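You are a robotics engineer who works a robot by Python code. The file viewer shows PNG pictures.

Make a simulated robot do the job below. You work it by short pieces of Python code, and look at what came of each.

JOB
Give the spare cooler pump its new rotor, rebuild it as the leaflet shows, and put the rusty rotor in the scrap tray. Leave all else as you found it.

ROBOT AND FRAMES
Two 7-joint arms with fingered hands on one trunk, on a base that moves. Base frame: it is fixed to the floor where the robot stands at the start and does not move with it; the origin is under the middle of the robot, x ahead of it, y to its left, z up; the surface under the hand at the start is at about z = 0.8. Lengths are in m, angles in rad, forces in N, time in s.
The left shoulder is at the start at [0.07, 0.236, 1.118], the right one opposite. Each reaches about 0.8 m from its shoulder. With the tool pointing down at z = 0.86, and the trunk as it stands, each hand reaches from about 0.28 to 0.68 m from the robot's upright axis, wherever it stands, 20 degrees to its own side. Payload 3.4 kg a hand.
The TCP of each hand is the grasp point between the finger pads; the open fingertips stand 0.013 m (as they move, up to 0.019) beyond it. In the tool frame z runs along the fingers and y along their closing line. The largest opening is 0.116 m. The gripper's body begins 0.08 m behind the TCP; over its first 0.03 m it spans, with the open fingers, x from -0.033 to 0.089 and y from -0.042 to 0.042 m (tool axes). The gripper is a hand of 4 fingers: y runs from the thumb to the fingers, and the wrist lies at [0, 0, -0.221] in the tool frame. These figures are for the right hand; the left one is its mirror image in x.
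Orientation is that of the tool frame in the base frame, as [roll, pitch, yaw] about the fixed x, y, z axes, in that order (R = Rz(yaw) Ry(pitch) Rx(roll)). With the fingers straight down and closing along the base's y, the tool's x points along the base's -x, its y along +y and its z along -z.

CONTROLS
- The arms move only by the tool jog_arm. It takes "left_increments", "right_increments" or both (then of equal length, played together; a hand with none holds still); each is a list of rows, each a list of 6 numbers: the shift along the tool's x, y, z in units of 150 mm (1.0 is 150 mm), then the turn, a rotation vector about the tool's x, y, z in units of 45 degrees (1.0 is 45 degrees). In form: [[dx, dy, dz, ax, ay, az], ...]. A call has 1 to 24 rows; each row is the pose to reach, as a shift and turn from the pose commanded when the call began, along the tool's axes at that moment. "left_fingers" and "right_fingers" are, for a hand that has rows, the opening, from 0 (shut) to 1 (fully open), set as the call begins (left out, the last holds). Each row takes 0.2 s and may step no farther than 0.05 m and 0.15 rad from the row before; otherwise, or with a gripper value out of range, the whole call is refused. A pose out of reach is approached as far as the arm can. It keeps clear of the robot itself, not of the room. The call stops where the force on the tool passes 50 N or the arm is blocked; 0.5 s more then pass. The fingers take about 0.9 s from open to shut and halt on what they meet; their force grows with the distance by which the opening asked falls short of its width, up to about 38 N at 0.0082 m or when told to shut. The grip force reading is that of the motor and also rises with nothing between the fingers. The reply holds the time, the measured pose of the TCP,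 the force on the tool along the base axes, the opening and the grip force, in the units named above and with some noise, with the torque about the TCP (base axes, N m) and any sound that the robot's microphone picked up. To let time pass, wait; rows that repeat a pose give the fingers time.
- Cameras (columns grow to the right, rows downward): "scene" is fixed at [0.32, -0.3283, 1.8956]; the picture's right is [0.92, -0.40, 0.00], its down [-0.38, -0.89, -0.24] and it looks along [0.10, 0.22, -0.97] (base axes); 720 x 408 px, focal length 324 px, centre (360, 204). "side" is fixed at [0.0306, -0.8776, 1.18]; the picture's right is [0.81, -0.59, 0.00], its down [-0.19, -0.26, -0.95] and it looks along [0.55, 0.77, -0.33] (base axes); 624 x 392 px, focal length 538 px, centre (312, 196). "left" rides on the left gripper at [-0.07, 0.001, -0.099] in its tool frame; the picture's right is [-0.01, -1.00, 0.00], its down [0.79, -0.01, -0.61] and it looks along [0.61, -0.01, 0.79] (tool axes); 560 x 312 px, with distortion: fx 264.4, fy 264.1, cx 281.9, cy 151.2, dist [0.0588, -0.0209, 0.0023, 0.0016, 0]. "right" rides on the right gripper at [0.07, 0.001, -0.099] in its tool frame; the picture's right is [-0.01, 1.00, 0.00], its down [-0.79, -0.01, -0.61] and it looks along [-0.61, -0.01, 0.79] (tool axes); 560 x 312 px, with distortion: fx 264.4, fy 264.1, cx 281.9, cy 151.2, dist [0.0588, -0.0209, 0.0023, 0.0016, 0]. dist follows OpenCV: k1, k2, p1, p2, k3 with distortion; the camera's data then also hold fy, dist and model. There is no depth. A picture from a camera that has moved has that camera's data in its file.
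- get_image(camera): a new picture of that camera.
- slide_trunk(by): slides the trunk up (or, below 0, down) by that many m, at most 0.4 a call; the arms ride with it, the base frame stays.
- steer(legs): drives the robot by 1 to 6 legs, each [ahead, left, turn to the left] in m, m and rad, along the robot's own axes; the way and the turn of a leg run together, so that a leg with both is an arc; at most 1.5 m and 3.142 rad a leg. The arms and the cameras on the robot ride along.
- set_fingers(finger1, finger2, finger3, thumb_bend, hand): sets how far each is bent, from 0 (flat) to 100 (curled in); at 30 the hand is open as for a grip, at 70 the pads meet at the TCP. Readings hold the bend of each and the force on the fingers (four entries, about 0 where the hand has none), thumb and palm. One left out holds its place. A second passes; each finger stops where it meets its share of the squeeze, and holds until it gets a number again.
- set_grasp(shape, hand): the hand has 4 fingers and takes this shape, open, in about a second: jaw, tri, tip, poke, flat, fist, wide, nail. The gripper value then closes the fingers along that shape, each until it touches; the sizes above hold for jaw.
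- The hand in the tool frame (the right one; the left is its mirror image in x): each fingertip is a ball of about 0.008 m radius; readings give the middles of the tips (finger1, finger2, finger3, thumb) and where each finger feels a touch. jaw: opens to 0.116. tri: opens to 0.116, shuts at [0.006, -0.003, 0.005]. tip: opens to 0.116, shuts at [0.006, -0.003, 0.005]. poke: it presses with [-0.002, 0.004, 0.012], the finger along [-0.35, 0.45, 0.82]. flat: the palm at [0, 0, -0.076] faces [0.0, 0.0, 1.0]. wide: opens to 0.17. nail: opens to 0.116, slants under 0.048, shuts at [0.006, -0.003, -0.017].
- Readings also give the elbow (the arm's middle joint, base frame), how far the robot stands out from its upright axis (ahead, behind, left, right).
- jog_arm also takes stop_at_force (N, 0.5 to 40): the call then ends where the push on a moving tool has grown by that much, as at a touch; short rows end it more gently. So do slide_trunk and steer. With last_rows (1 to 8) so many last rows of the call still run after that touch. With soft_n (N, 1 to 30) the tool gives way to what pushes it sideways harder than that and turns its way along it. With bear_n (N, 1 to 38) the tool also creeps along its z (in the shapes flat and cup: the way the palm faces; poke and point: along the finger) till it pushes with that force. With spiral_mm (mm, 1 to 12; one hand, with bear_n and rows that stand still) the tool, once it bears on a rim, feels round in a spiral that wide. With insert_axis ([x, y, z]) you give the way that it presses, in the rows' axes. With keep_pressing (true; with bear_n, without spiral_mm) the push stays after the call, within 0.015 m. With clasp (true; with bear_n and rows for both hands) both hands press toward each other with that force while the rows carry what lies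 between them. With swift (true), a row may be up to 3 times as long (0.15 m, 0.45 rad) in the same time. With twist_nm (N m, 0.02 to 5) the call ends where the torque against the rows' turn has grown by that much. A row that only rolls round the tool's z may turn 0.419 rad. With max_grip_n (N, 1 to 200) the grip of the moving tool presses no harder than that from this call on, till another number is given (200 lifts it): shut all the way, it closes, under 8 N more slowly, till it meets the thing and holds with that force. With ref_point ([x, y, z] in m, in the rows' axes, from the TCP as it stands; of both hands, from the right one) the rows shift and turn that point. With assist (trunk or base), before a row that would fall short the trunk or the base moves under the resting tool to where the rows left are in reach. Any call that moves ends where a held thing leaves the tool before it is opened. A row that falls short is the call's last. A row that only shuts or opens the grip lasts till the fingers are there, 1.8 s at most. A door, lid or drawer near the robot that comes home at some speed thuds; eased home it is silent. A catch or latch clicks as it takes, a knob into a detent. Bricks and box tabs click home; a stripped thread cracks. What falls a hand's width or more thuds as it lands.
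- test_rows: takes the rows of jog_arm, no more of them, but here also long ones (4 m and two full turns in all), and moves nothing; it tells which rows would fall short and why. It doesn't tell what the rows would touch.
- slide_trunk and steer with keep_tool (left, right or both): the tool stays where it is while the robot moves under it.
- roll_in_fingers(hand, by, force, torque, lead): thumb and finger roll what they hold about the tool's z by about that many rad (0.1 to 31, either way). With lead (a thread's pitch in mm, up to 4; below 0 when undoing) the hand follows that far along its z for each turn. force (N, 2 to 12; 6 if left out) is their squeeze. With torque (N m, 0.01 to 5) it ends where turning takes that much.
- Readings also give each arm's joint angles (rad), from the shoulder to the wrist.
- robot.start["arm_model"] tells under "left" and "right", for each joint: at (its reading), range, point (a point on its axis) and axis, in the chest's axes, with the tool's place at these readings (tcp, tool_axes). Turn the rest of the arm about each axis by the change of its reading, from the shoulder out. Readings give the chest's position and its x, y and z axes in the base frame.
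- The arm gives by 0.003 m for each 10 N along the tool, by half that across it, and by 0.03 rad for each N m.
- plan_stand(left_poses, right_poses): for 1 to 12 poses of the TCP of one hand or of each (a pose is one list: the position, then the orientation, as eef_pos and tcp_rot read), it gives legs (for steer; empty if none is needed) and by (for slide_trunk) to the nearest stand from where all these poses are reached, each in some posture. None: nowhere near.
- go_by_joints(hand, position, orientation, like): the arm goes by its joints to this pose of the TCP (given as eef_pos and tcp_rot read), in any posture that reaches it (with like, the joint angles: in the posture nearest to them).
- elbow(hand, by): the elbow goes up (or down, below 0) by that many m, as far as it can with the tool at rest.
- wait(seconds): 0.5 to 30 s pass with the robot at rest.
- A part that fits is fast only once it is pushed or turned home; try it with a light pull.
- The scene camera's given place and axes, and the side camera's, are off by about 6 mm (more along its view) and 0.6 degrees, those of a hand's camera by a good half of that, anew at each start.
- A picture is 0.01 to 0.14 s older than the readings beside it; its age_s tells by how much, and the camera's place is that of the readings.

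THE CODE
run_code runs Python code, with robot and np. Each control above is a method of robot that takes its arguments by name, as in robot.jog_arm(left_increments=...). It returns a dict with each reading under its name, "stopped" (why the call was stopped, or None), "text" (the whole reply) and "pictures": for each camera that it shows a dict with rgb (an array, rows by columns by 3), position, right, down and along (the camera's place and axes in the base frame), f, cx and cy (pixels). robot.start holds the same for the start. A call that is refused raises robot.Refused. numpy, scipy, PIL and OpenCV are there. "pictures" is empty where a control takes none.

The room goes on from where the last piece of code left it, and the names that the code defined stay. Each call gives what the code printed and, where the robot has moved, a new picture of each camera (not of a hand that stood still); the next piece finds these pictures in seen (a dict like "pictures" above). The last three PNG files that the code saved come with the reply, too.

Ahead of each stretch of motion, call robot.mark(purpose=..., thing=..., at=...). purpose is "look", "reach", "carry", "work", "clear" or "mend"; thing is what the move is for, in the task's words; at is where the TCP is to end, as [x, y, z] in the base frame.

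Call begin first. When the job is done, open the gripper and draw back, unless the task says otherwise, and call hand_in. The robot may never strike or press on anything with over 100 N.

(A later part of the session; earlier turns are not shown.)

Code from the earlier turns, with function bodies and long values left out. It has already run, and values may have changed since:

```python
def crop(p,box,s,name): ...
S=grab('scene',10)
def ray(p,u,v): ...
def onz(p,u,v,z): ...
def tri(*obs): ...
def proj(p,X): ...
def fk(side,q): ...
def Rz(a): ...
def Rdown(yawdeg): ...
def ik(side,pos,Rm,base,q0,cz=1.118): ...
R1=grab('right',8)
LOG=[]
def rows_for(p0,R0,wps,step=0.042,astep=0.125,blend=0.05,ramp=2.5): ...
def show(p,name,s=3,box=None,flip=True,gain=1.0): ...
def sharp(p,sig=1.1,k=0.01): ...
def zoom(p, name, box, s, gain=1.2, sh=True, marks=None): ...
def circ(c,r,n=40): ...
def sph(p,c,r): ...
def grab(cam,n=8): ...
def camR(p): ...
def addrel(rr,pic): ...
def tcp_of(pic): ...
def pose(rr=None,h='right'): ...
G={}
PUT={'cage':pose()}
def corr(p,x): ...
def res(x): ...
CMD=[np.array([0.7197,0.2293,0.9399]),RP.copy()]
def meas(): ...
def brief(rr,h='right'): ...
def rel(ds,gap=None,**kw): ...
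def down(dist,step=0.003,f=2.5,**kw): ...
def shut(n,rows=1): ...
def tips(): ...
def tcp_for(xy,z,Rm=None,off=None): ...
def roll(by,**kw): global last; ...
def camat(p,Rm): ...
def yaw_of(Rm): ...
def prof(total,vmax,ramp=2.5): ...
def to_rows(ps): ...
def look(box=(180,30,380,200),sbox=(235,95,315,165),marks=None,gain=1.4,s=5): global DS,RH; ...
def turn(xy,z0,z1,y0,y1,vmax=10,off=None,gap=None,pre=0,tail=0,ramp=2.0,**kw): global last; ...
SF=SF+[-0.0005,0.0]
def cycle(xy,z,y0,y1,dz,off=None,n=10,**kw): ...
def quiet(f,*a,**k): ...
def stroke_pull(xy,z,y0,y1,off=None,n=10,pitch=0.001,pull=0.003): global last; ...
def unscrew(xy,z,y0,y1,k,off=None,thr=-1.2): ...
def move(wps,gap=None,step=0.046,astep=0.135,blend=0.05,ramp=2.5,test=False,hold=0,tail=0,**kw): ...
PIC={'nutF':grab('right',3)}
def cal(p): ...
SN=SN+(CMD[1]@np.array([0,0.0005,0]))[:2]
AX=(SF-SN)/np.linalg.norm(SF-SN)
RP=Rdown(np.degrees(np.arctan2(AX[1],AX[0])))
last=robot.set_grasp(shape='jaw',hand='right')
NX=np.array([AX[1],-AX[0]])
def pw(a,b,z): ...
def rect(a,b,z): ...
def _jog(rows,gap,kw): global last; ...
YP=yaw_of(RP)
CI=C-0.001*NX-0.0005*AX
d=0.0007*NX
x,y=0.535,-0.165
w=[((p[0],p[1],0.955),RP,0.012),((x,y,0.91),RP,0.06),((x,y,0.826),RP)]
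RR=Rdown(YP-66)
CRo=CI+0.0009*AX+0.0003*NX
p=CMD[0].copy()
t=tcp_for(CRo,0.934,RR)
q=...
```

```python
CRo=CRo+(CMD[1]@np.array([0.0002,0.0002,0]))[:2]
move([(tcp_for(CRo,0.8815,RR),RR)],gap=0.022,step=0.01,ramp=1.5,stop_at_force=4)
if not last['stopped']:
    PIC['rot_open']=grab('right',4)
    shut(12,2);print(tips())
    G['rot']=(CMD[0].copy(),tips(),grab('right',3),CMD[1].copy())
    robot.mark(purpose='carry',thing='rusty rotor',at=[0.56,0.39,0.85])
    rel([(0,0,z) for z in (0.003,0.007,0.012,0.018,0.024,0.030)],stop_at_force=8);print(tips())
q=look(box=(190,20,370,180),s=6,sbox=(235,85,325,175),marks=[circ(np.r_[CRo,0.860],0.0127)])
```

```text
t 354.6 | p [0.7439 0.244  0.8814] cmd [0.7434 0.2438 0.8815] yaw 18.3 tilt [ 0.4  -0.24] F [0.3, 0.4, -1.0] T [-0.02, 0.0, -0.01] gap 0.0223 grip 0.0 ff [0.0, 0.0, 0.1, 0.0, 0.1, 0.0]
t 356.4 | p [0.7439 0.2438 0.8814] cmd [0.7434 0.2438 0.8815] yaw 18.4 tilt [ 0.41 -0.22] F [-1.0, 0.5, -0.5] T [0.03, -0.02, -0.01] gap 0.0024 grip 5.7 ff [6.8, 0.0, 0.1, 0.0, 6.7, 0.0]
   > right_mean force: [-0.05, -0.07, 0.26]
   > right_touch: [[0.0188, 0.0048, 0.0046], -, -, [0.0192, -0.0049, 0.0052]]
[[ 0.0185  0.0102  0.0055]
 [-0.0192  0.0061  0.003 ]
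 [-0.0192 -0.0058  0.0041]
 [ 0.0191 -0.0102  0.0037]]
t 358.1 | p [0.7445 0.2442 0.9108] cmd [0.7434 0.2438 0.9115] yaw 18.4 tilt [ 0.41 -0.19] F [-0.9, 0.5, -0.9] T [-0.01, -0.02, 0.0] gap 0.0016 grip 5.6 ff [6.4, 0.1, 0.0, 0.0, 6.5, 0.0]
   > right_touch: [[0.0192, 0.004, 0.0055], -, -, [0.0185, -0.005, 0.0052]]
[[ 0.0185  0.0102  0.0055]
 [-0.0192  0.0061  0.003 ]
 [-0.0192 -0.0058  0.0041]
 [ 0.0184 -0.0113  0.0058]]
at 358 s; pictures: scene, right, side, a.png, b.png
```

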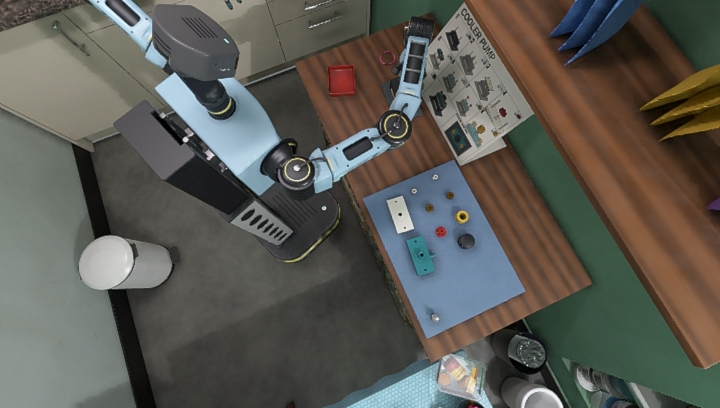

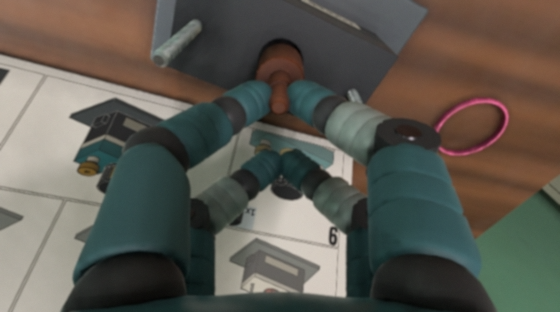

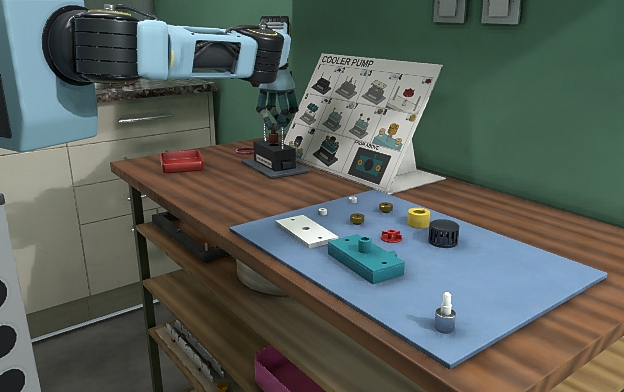

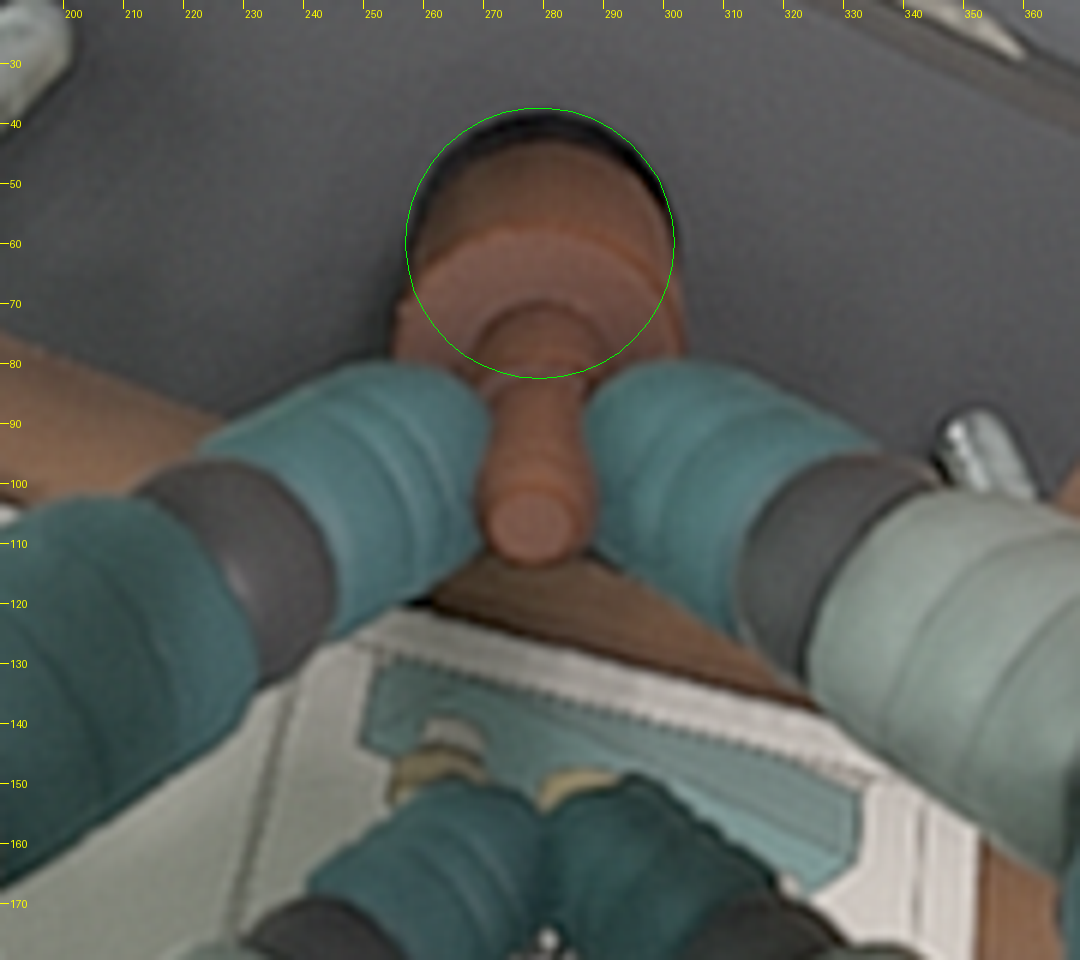

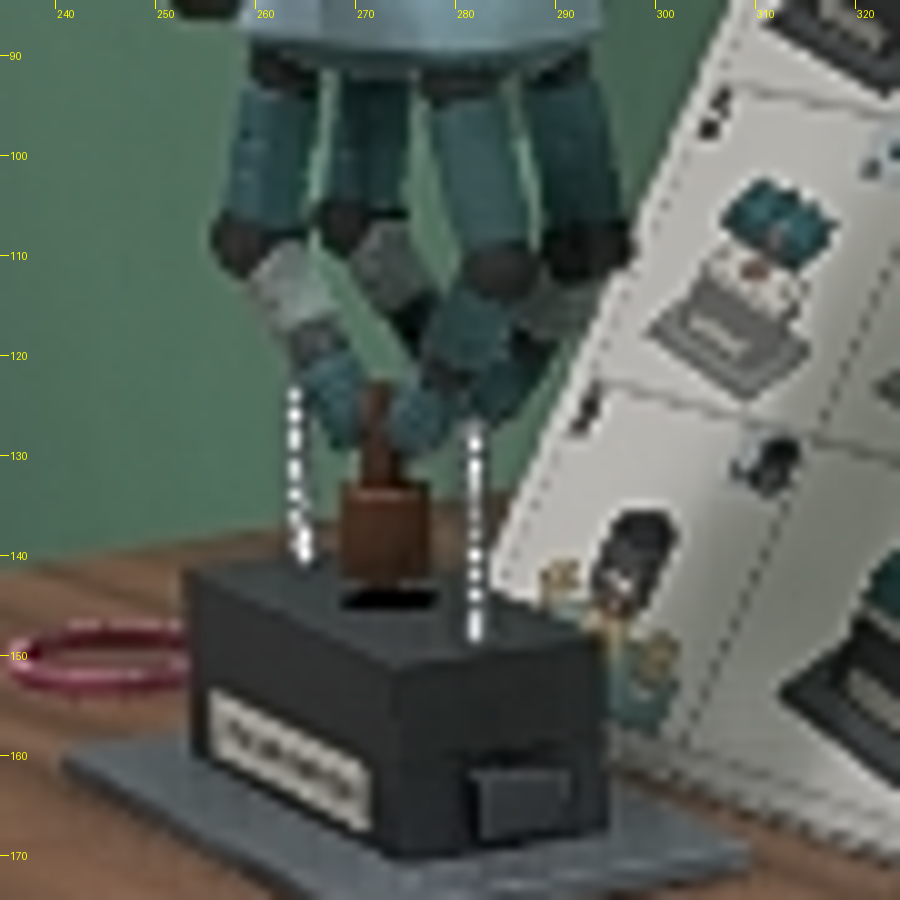

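```python
PIC['rot_up']=RH;G['rot_up']=CMD[0].copy()
for z in (0.82,0.826):
    cs=[onz(cal(R1),u,v,z) for u,v in [(462,16),(516,77),(388,77)]];print(cs,(cs[1]+cs[2])/2)
TR=((onz(cal(R1),516,77,0.824)+onz(cal(R1),388,77,0.824))/2)[:2];print(TR,onz(S,341.5,80.5,0.824))
RT=Rdown(50);t=tcp_for(TR,0.86,RT);p=CMD[0].copy()
w=[((p[0],p[1],0.985),RR,0.02),((t[0],t[1],0.96),RT,0.05),(t,RT)]
move(w,test=True)
```

```text
[array([0.4823, 0.3496, 0.82  ]), array([0.513 , 0.4626, 0.82  ]), array([0.5684, 0.3168, 0.82  ])] [0.5407 0.3897 0.82  ]
[array([0.4826, 0.3458, 0.826 ]), array([0.5127, 0.4567, 0.826 ]), array([0.5671, 0.3136, 0.826 ])] [0.5399 0.3851 0.826 ]
[0.5402 0.3867] [0.552  0.3849 0.824 ]
11 every row is in reach
right fingertips at the last pose, as now bent (base frame): [[0.532, 0.393, 0.853], [0.56, 0.42, 0.854], [0.569, 0.412, 0.854], [0.548, 0.38, 0.853]]
at 358 s; pictures: scene, side
```

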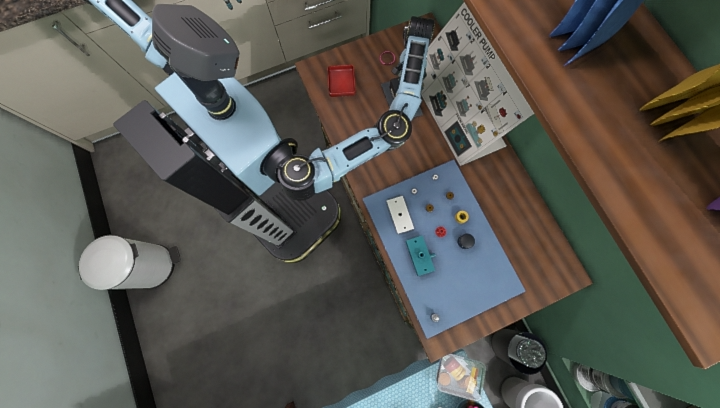

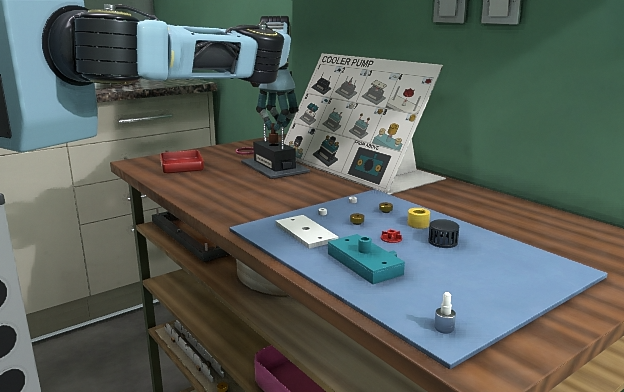

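```python
robot.mark(purpose='carry',thing='rusty rotor',at=[t[0],t[1],0.85])
move(w,step=0.04)
down(0.018,0.003,2.0);print(tips())
q=look(box=(120,0,440,220),s=4,sbox=(140,110,230,190))
```

```text
t 361.1 | p [0.5524 0.4005 0.8568] cmd [0.5524 0.4012 0.86  ] yaw 50.2 tilt [ 0.15 -0.17] F [-0.3, 0.6, -0.3] T [0.04, 0.01, 0.02] gap 0.0012 grip 5.0 ff [9.1, 0.0, 0.0, 0.0, 9.1, 0.0]
   > right_touch: [[0.0192, 0.0044, 0.005], -, -, [0.019, -0.005, 0.005]]
t 362.7 | p [0.5519 0.4011 0.8495] cmd [0.5524 0.4012 0.85  ] yaw 50.3 tilt [ 0.12 -0.18] F [0.0, 0.0, 0.3] T [-0.01, -0.01, 0.0] gap 0.0005 grip 5.9 ff [6.9, 0.0, 0.0, 0.0, 7.0, 0.1]
   > right_touch: [[0.0187, 0.0038, 0.0047], -, -, [0.0198, -0.0048, 0.005]]
   > stopped in row 5 (right hand): the force on the tool changed by as much as was asked; the commanded pose now lies on the row's line, as far along as the tool got
[[ 0.0185  0.0102  0.0055]
 [-0.0192  0.0055  0.004 ]
 [-0.0192 -0.0058  0.0041]
 [ 0.0189 -0.0096  0.0059]]
at 363 s; pictures: scene, right, side, a.png, b.png
```

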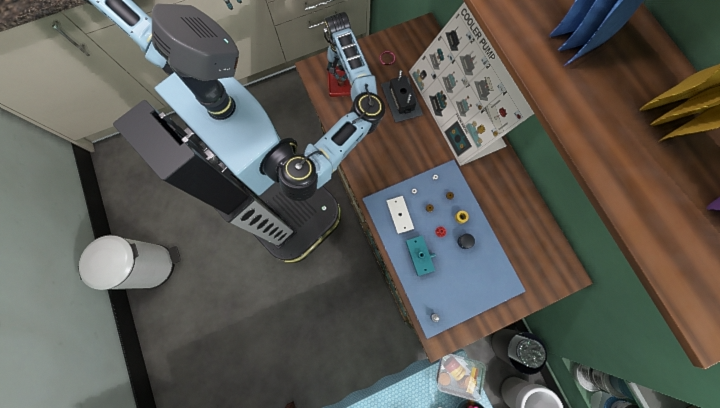

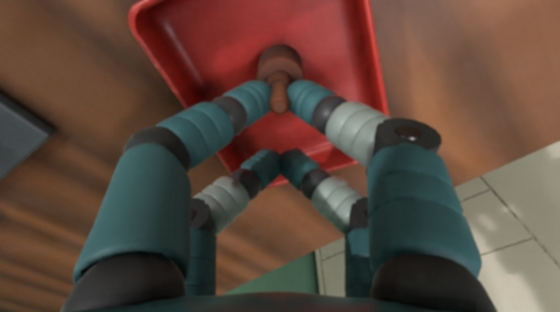

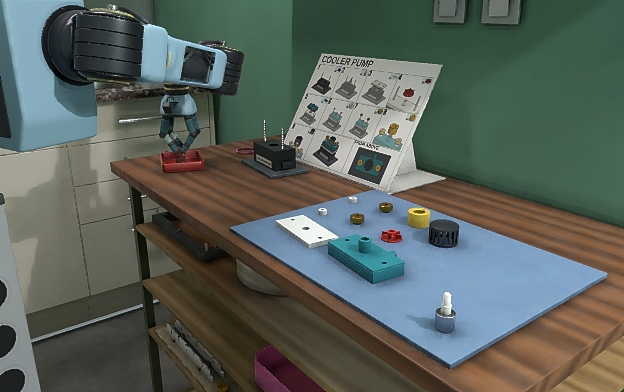

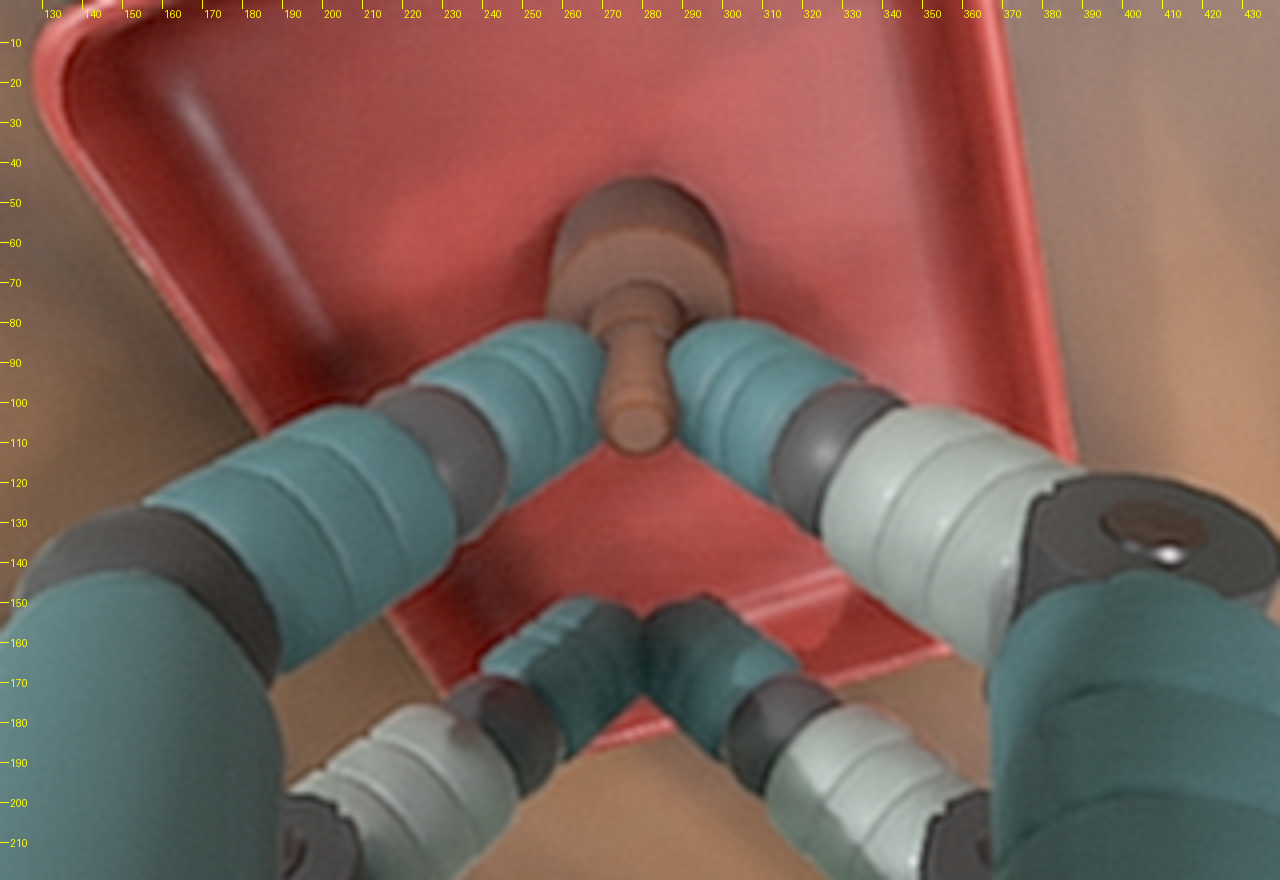

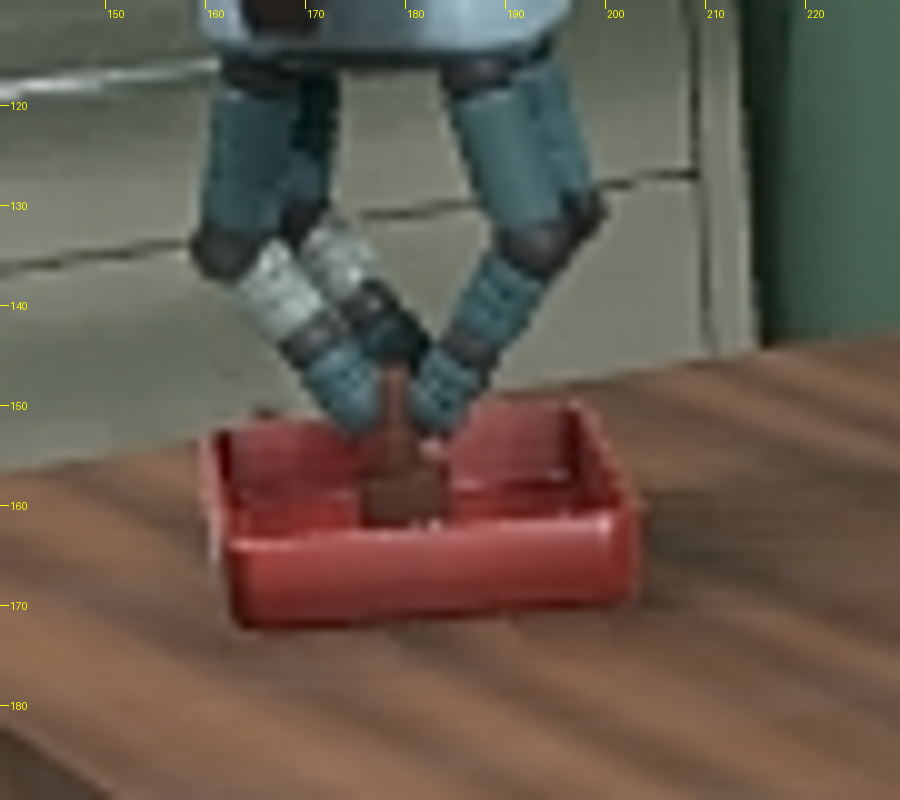

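```python
print(onz(DS,443.3,224.7,0.835),onz(DS,363.8,238.3,0.850),onz(DS,446.8,293.2,0.854),onz(S,437,318,0.854))
NR=onz(DS,446.8,293.2,0.854)[:2]
p=CMD[0].copy();t=tcp_for(NR,0.905,RR)
w=[((p[0],p[1],0.95),RT,0.05),((0.61,-0.05,0.97),Rdown(30),0.25),((t[0],t[1],0.955),RR,0.035),(t,RR)]
move(w,test=True,step=0.06,hold=2)
robot.mark(purpose='reach',thing='new rotor',at=t.tolist())
move(w,gap=0.028,step=0.06,hold=2,swift=True)
q=look(box=(190,0,370,160),s=6,marks=[circ(np.r_[NR,0.854],0.004),circ(np.r_[NR,0.830],0.012)],sbox=(400,220,500,350))
```

```text
[ 0.708  -0.3278  0.835 ] [ 0.5384 -0.3175  0.85  ] [ 0.5043 -0.5075  0.854 ] [ 0.4965 -0.5115  0.854 ]
21 every row is in reach
right fingertips at the last pose, as now bent (base frame): [[0.504, -0.498, 0.901], [0.542, -0.49, 0.902], [0.545, -0.501, 0.902], [0.511, -0.517, 0.901]]
t 368.9 | p [ 0.5258 -0.5029  0.9053] cmd [ 0.5223 -0.5016  0.905 ] yaw 18.4 tilt [ 0.26 -0.  ] F [-0.5, 0.2, 0.7] T [-0.05, 0.03, -0.04] gap 0.0297 grip 0.1 ff [0.1, 0.1, 0.0, 0.0, 0.0, 0.0]
at 369 s; pictures: scene, right, side, a.png, b.png
```

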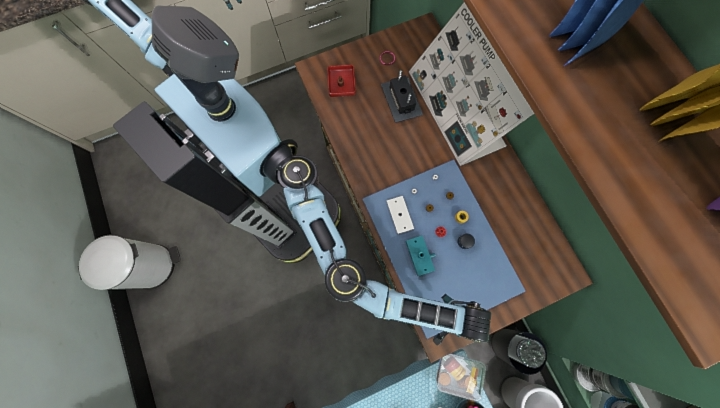

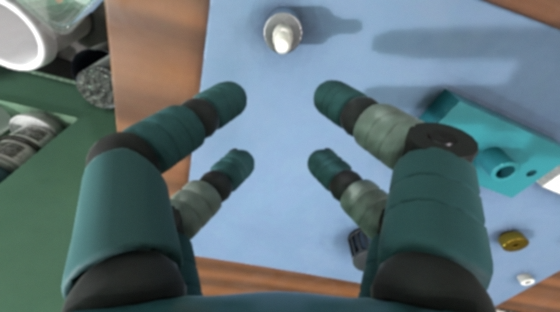

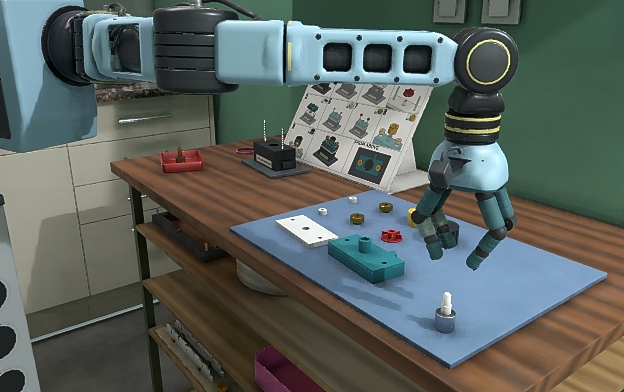

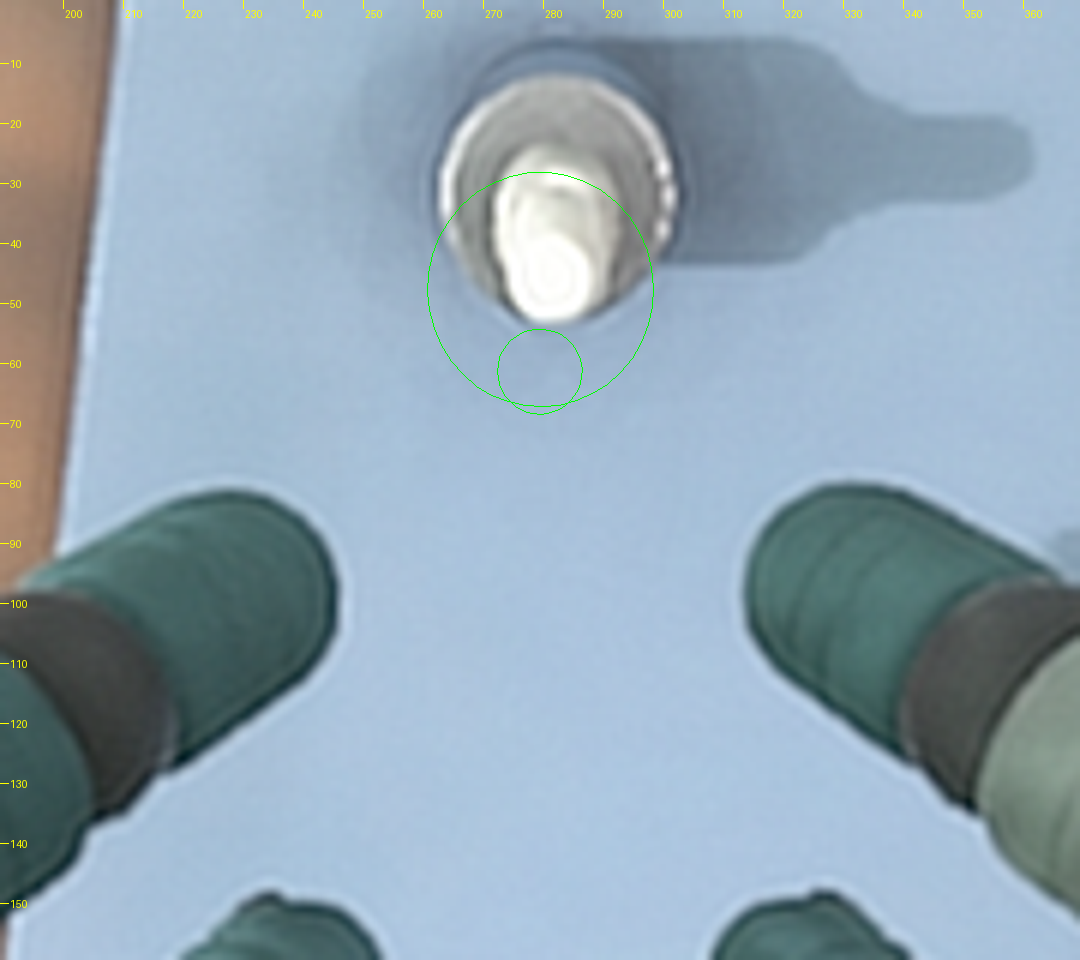

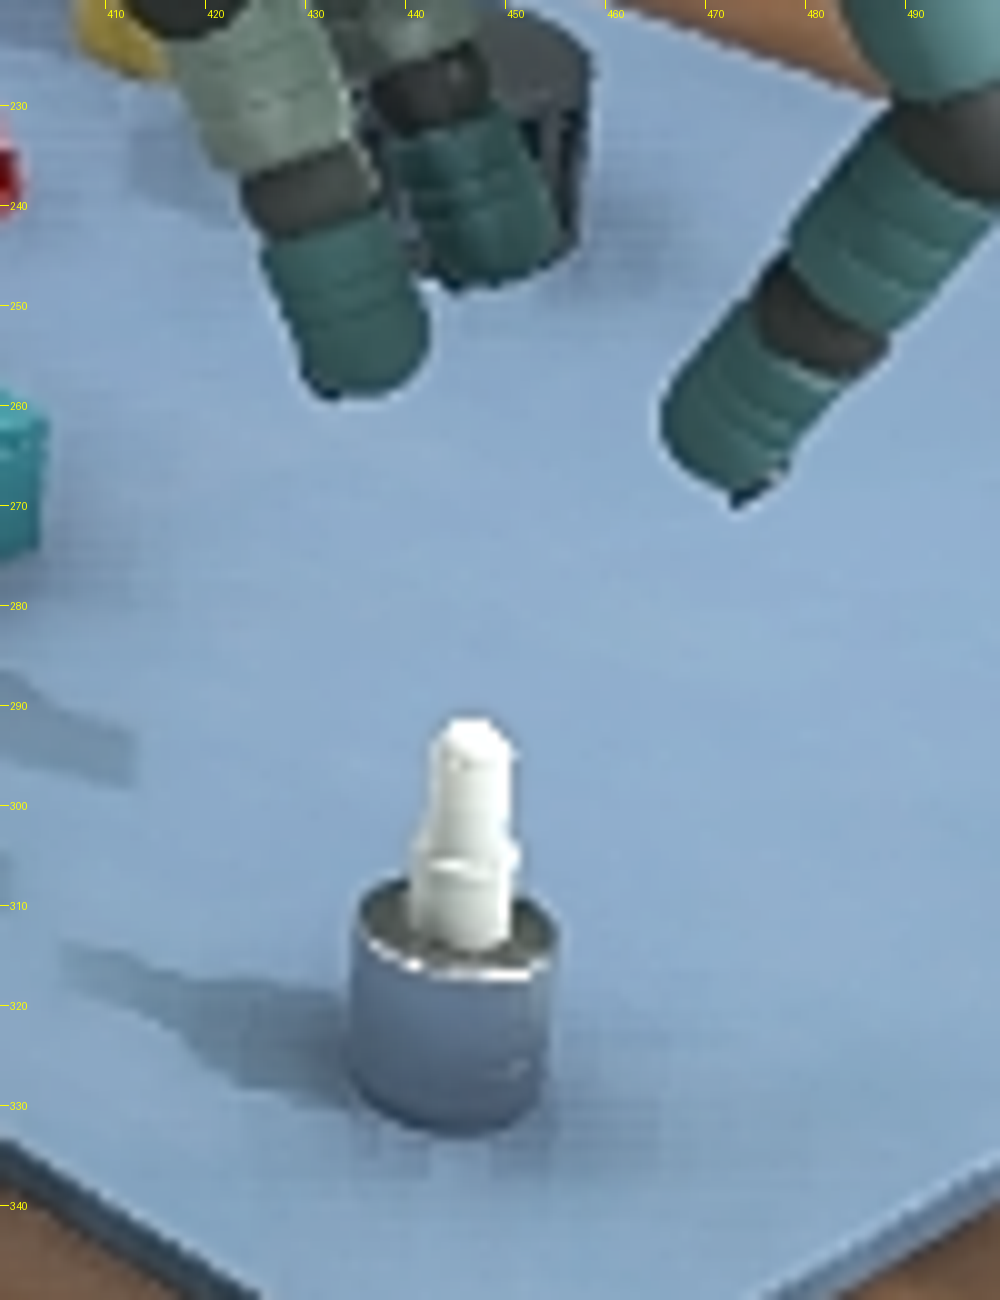

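```python
a=onz(q,282.3,32,0.830);b=onz(q,281.6,46.2,0.854);print(a,b)
NR=(a[:2]+b[:2])/2
t=tcp_for(NR,0.8515,RR)
move([((t[0],t[1],0.875),RR,0.012),(t,RR)],gap=0.022,step=0.016,ramp=2)
q=look(box=(210,30,350,140),s=7,marks=[circ(np.r_[NR,0.854],0.004),circ(np.r_[NR,0.830],0.012)],sbox=(400,250,500,350))
zoom(PIC['rot_open'],'c.png',(210,30,350,140),7,gain=1.4)
```

```text
[ 0.4944 -0.5088  0.83  ] [ 0.496  -0.5089  0.854 ]
t 370.3 | p [ 0.5169 -0.5044  0.852 ] cmd [ 0.5133 -0.503   0.8515] yaw 18.4 tilt [0.26 0.04] F [0.9, -0.1, 0.1] T [-0.01, -0.03, -0.03] gap 0.0234 grip 0.0 ff [0.0, 0.0, 0.1, 0.0, 0.1, 0.0]
at 370 s; pictures: scene, right, side, a.png, b.png, c.png
```

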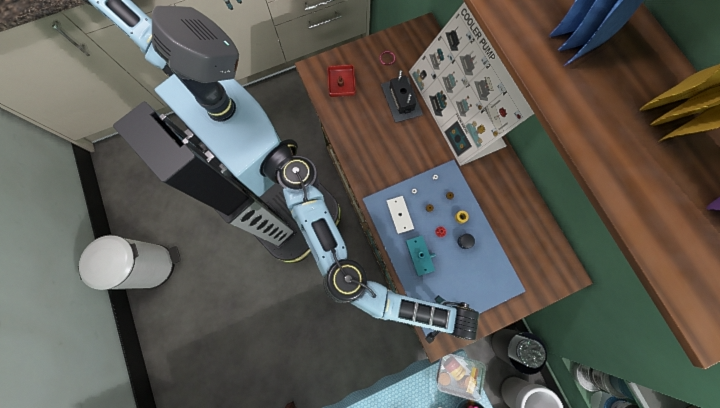

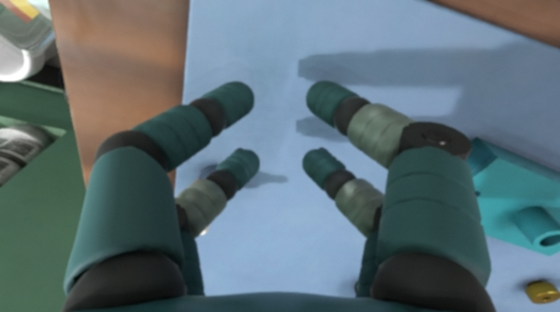

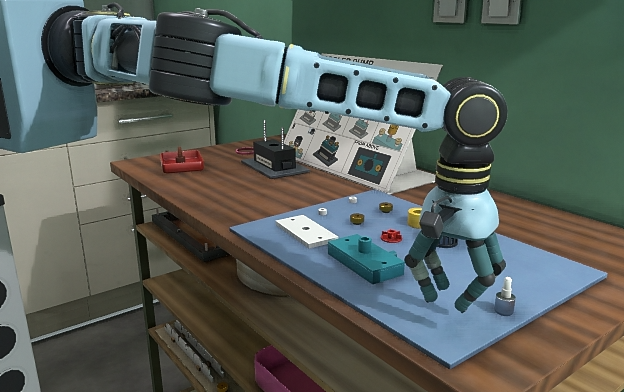

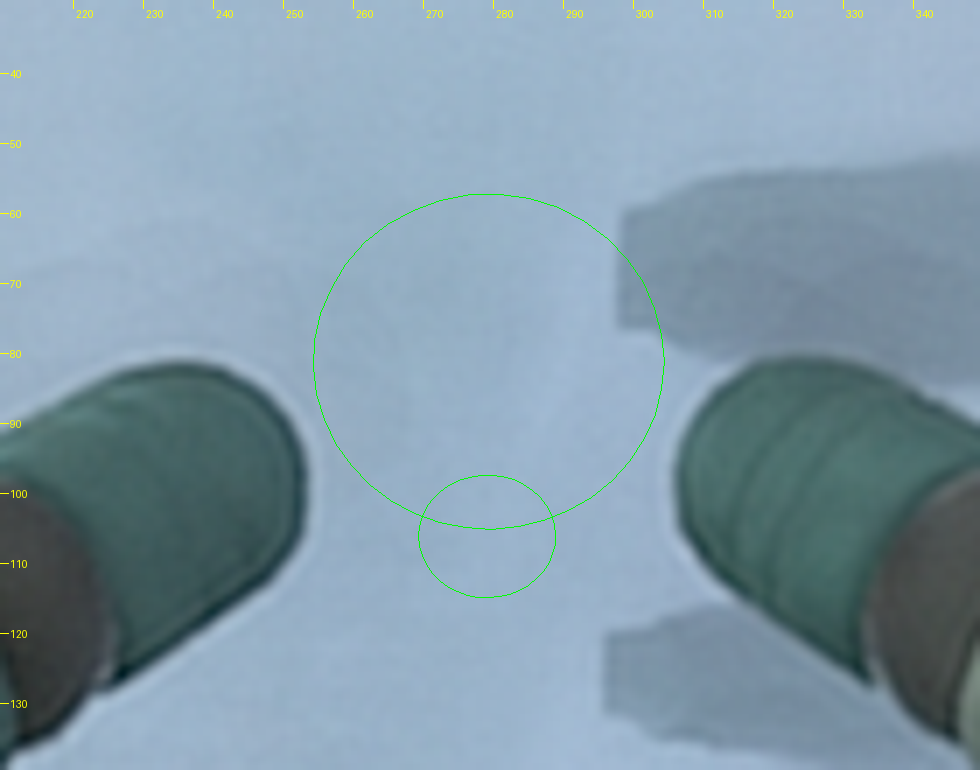

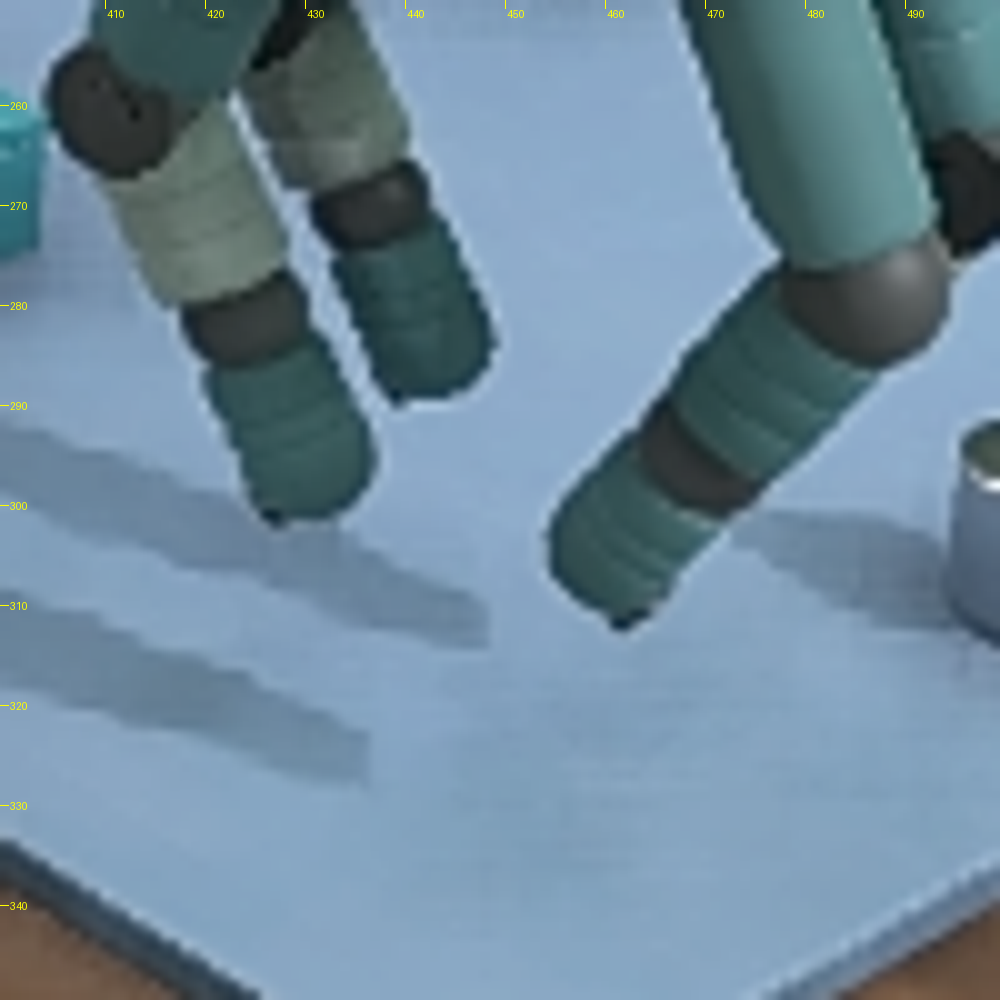

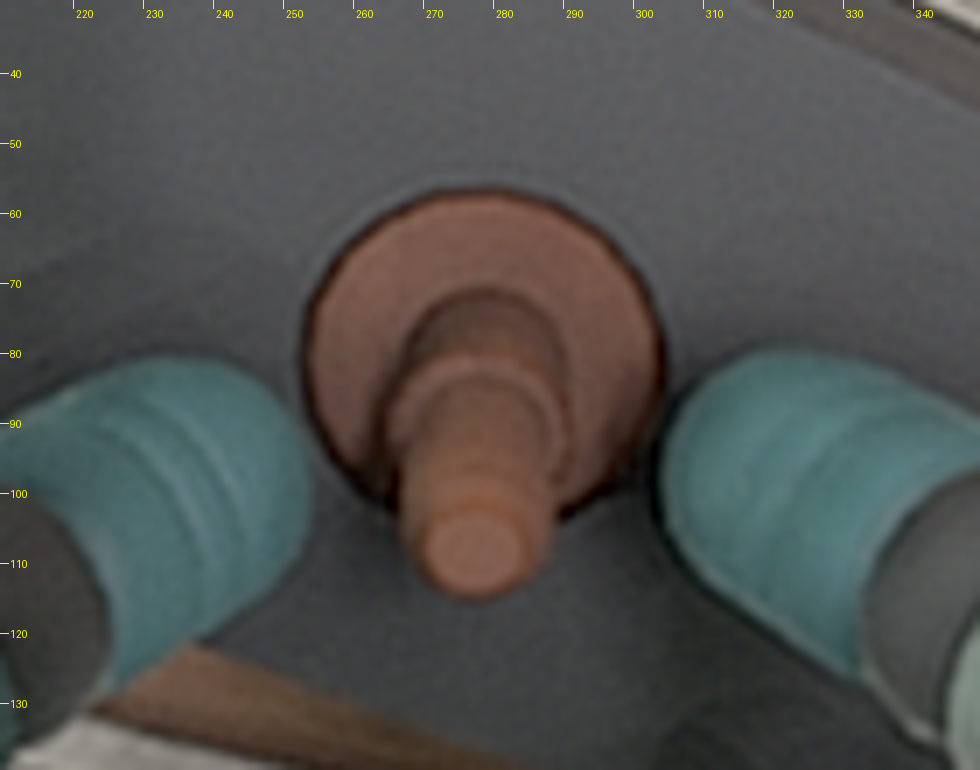

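```python
print(LOG[-1][-400:])
DS=grab('side',6);RH=grab('right',5);SC=grab('scene',5)
zoom(DS,'a.png',(470,260,550,330),12,sh=False)
q=camat(*CMD);q['rgb']=RH['rgb'];zoom(q,'b.png',(160,140,300,260),7)
zoom(SC,'c.png',(350,160,540,350),6,sh=False)
print(onz(DS,446.8,293.2,0.854),onz(DS,508.3,279,0.854))
```

```text
.744, 1.025, -1.421, 1.384, 0.623]
right_elbow: [0.2882, -0.3068, 1.125]
right joints allow a turn about the tool's z of: [2.269, -3.491]
trunk travel left (down, up): [-0.631, 0.309]
robot x, y, heading: [0.1265, 0.164, 0.378]
stands out: [0.432, 0.263, 0.551, 0.823]
chest position: [0.1258, 0.1632, 1.1241]
chest axes: [[0.9277, 0.3732, -0.0005], [-0.3732, 0.9277, 0.0007], [0.0007, -0.0005, 1.0]]
[ 0.5043 -0.5075  0.854 ] [ 0.5961 -0.5292  0.854 ]
at 370 s; pictures: a.png, b.png, c.png
```

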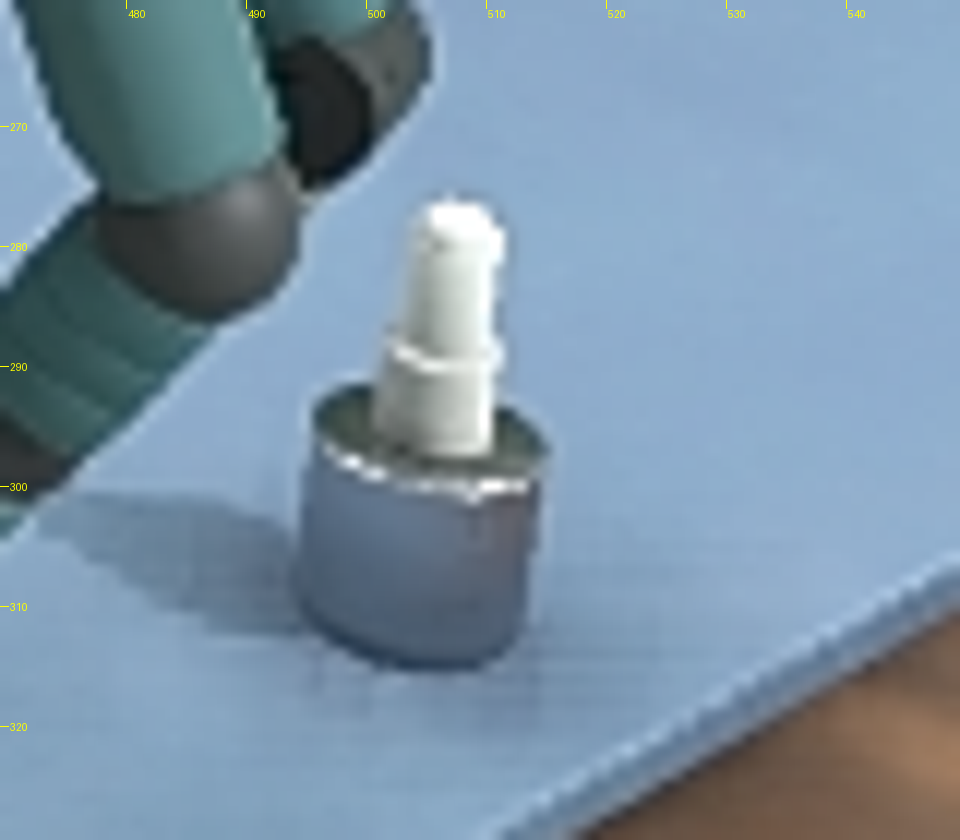

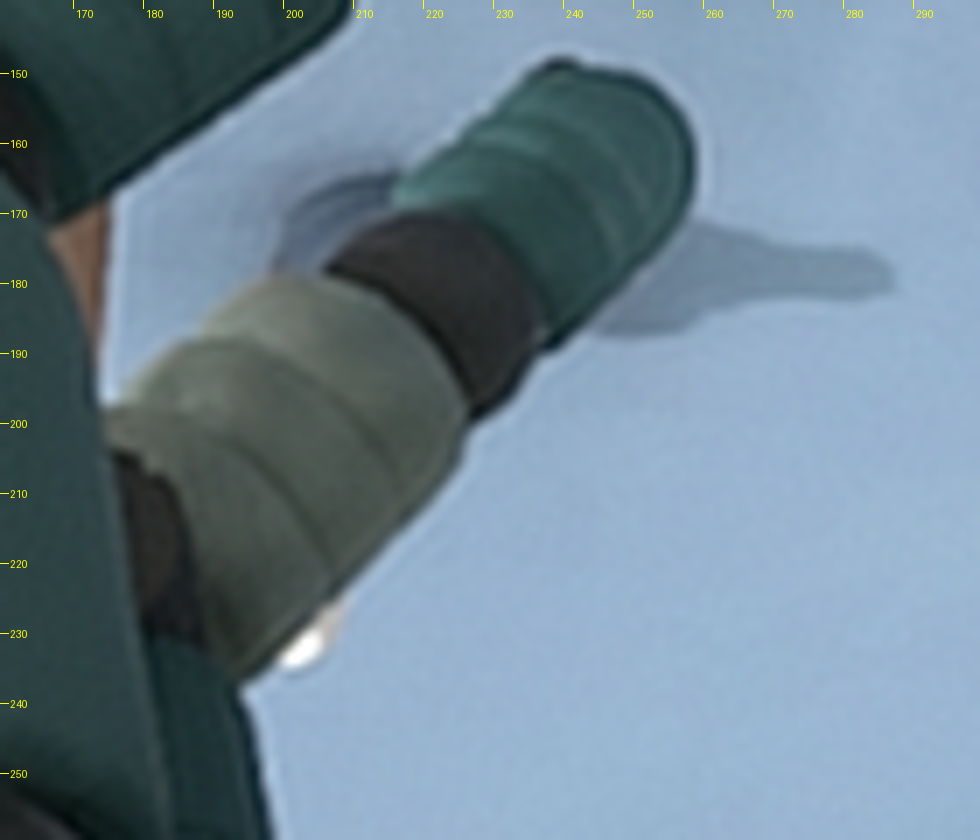

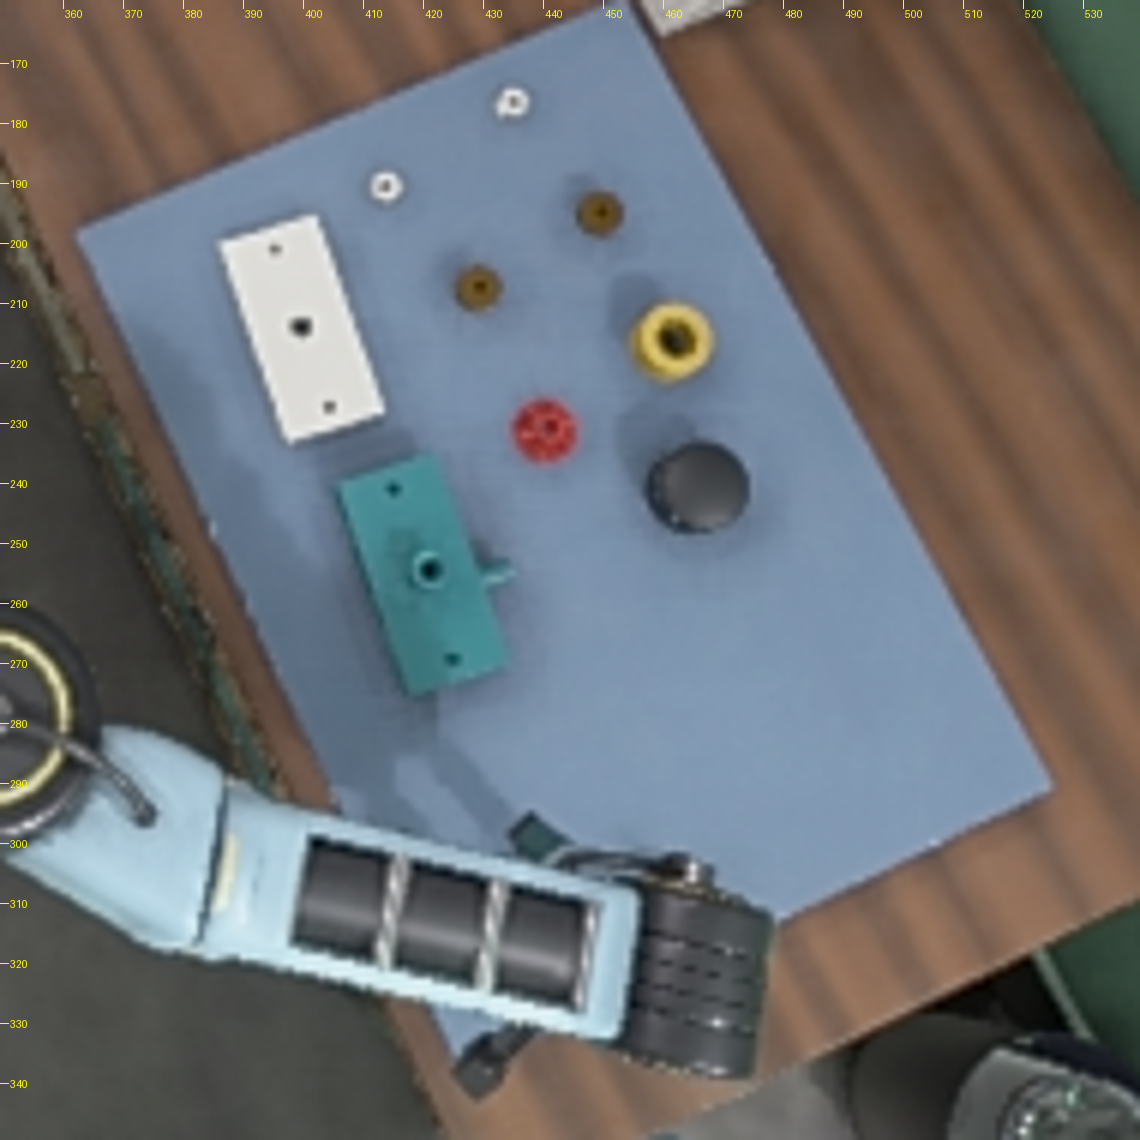

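```python
NR2=onz(q,202,229.5,0.854);print(NR2,onz(DS,507.7,278.2,0.854)+[-0.009,-0.0013,0])
NR=np.array([0.587,-0.530])
for yw in (121,):
    Rn=Rdown(yw);t=tcp_for(NR,0.8515,Rn);p=CMD[0].copy()
    w=[((p[0],p[1],0.90),RR,0.025),((t[0],t[1],0.895),Rn,0.02),(t,Rn)]
    move(w,test=True)
    print(ik('right',t,Rn,(0.1265,0.164,0.378),np.array(last['right_joint angles']),1.124))
```

```text
[ 0.5867 -0.528   0.854 ] [ 0.5884 -0.5287  0.854 ]
17 every row is in reach
right fingertips at the last pose, as now bent (base frame): [[0.574, -0.54, 0.848], [0.554, -0.507, 0.847], [0.587, -0.488, 0.847], [0.607, -0.52, 0.849]]
(array([ 1.5356,  1.6717, -1.8604,  0.5591, -1.2934,  1.404 , -1.2993]), np.float64(8.51974188173219e-06), np.float64(2.1871721251888232e-05), array([ 0.378 , -0.287 ,  1.1156]))
at 370 s; pictures: scene, side
```

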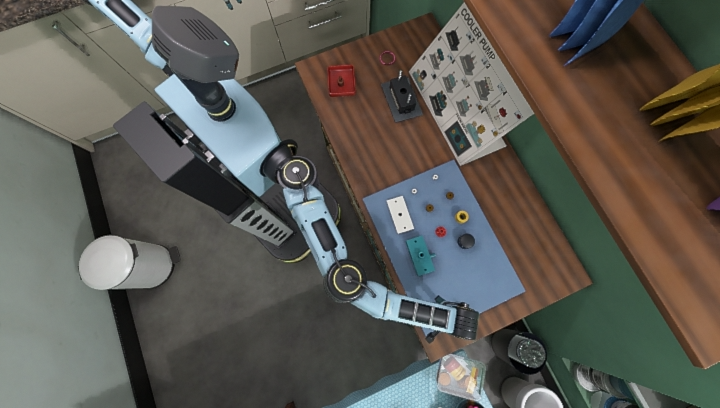

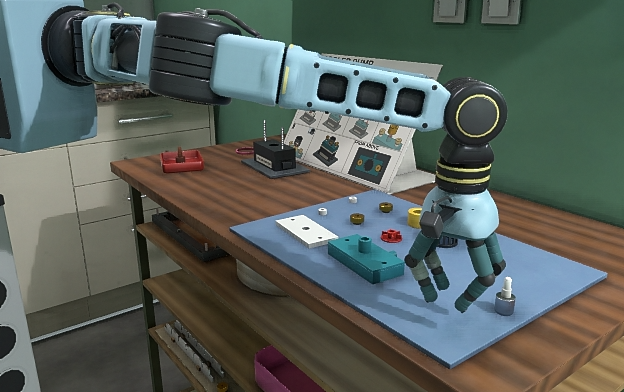

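```python
NR=np.array([0.5872,-0.5283]);RN=Rdown(121);t=tcp_for(NR,0.88,RN);p=CMD[0].copy()
robot.mark(purpose='mend',thing='new rotor',at=t.tolist())
move([((p[0],p[1],0.90),Rdown(25),0.02),((t[0],t[1],0.895),RN,0.012),(t,RN)],gap=0.024)
q=look(box=(210,10,350,140),s=7,marks=[circ(np.r_[NR,0.854],0.004),circ(np.r_[NR,0.830],0.012)],sbox=(460,220,560,330))
```

```text
t 374.0 | p [ 0.5812 -0.5124  0.8809] cmd [ 0.5774 -0.512   0.88  ] yaw 121.3 tilt [-0.08  0.07] F [0.7, -0.3, -0.7] T [0.02, 0.03, -0.01] gap 0.024 grip 0.2 ff [0.0, 0.1, 0.1, 0.0, 0.0, 0.0]
at 374 s; pictures: scene, right, side, a.png, b.png
```

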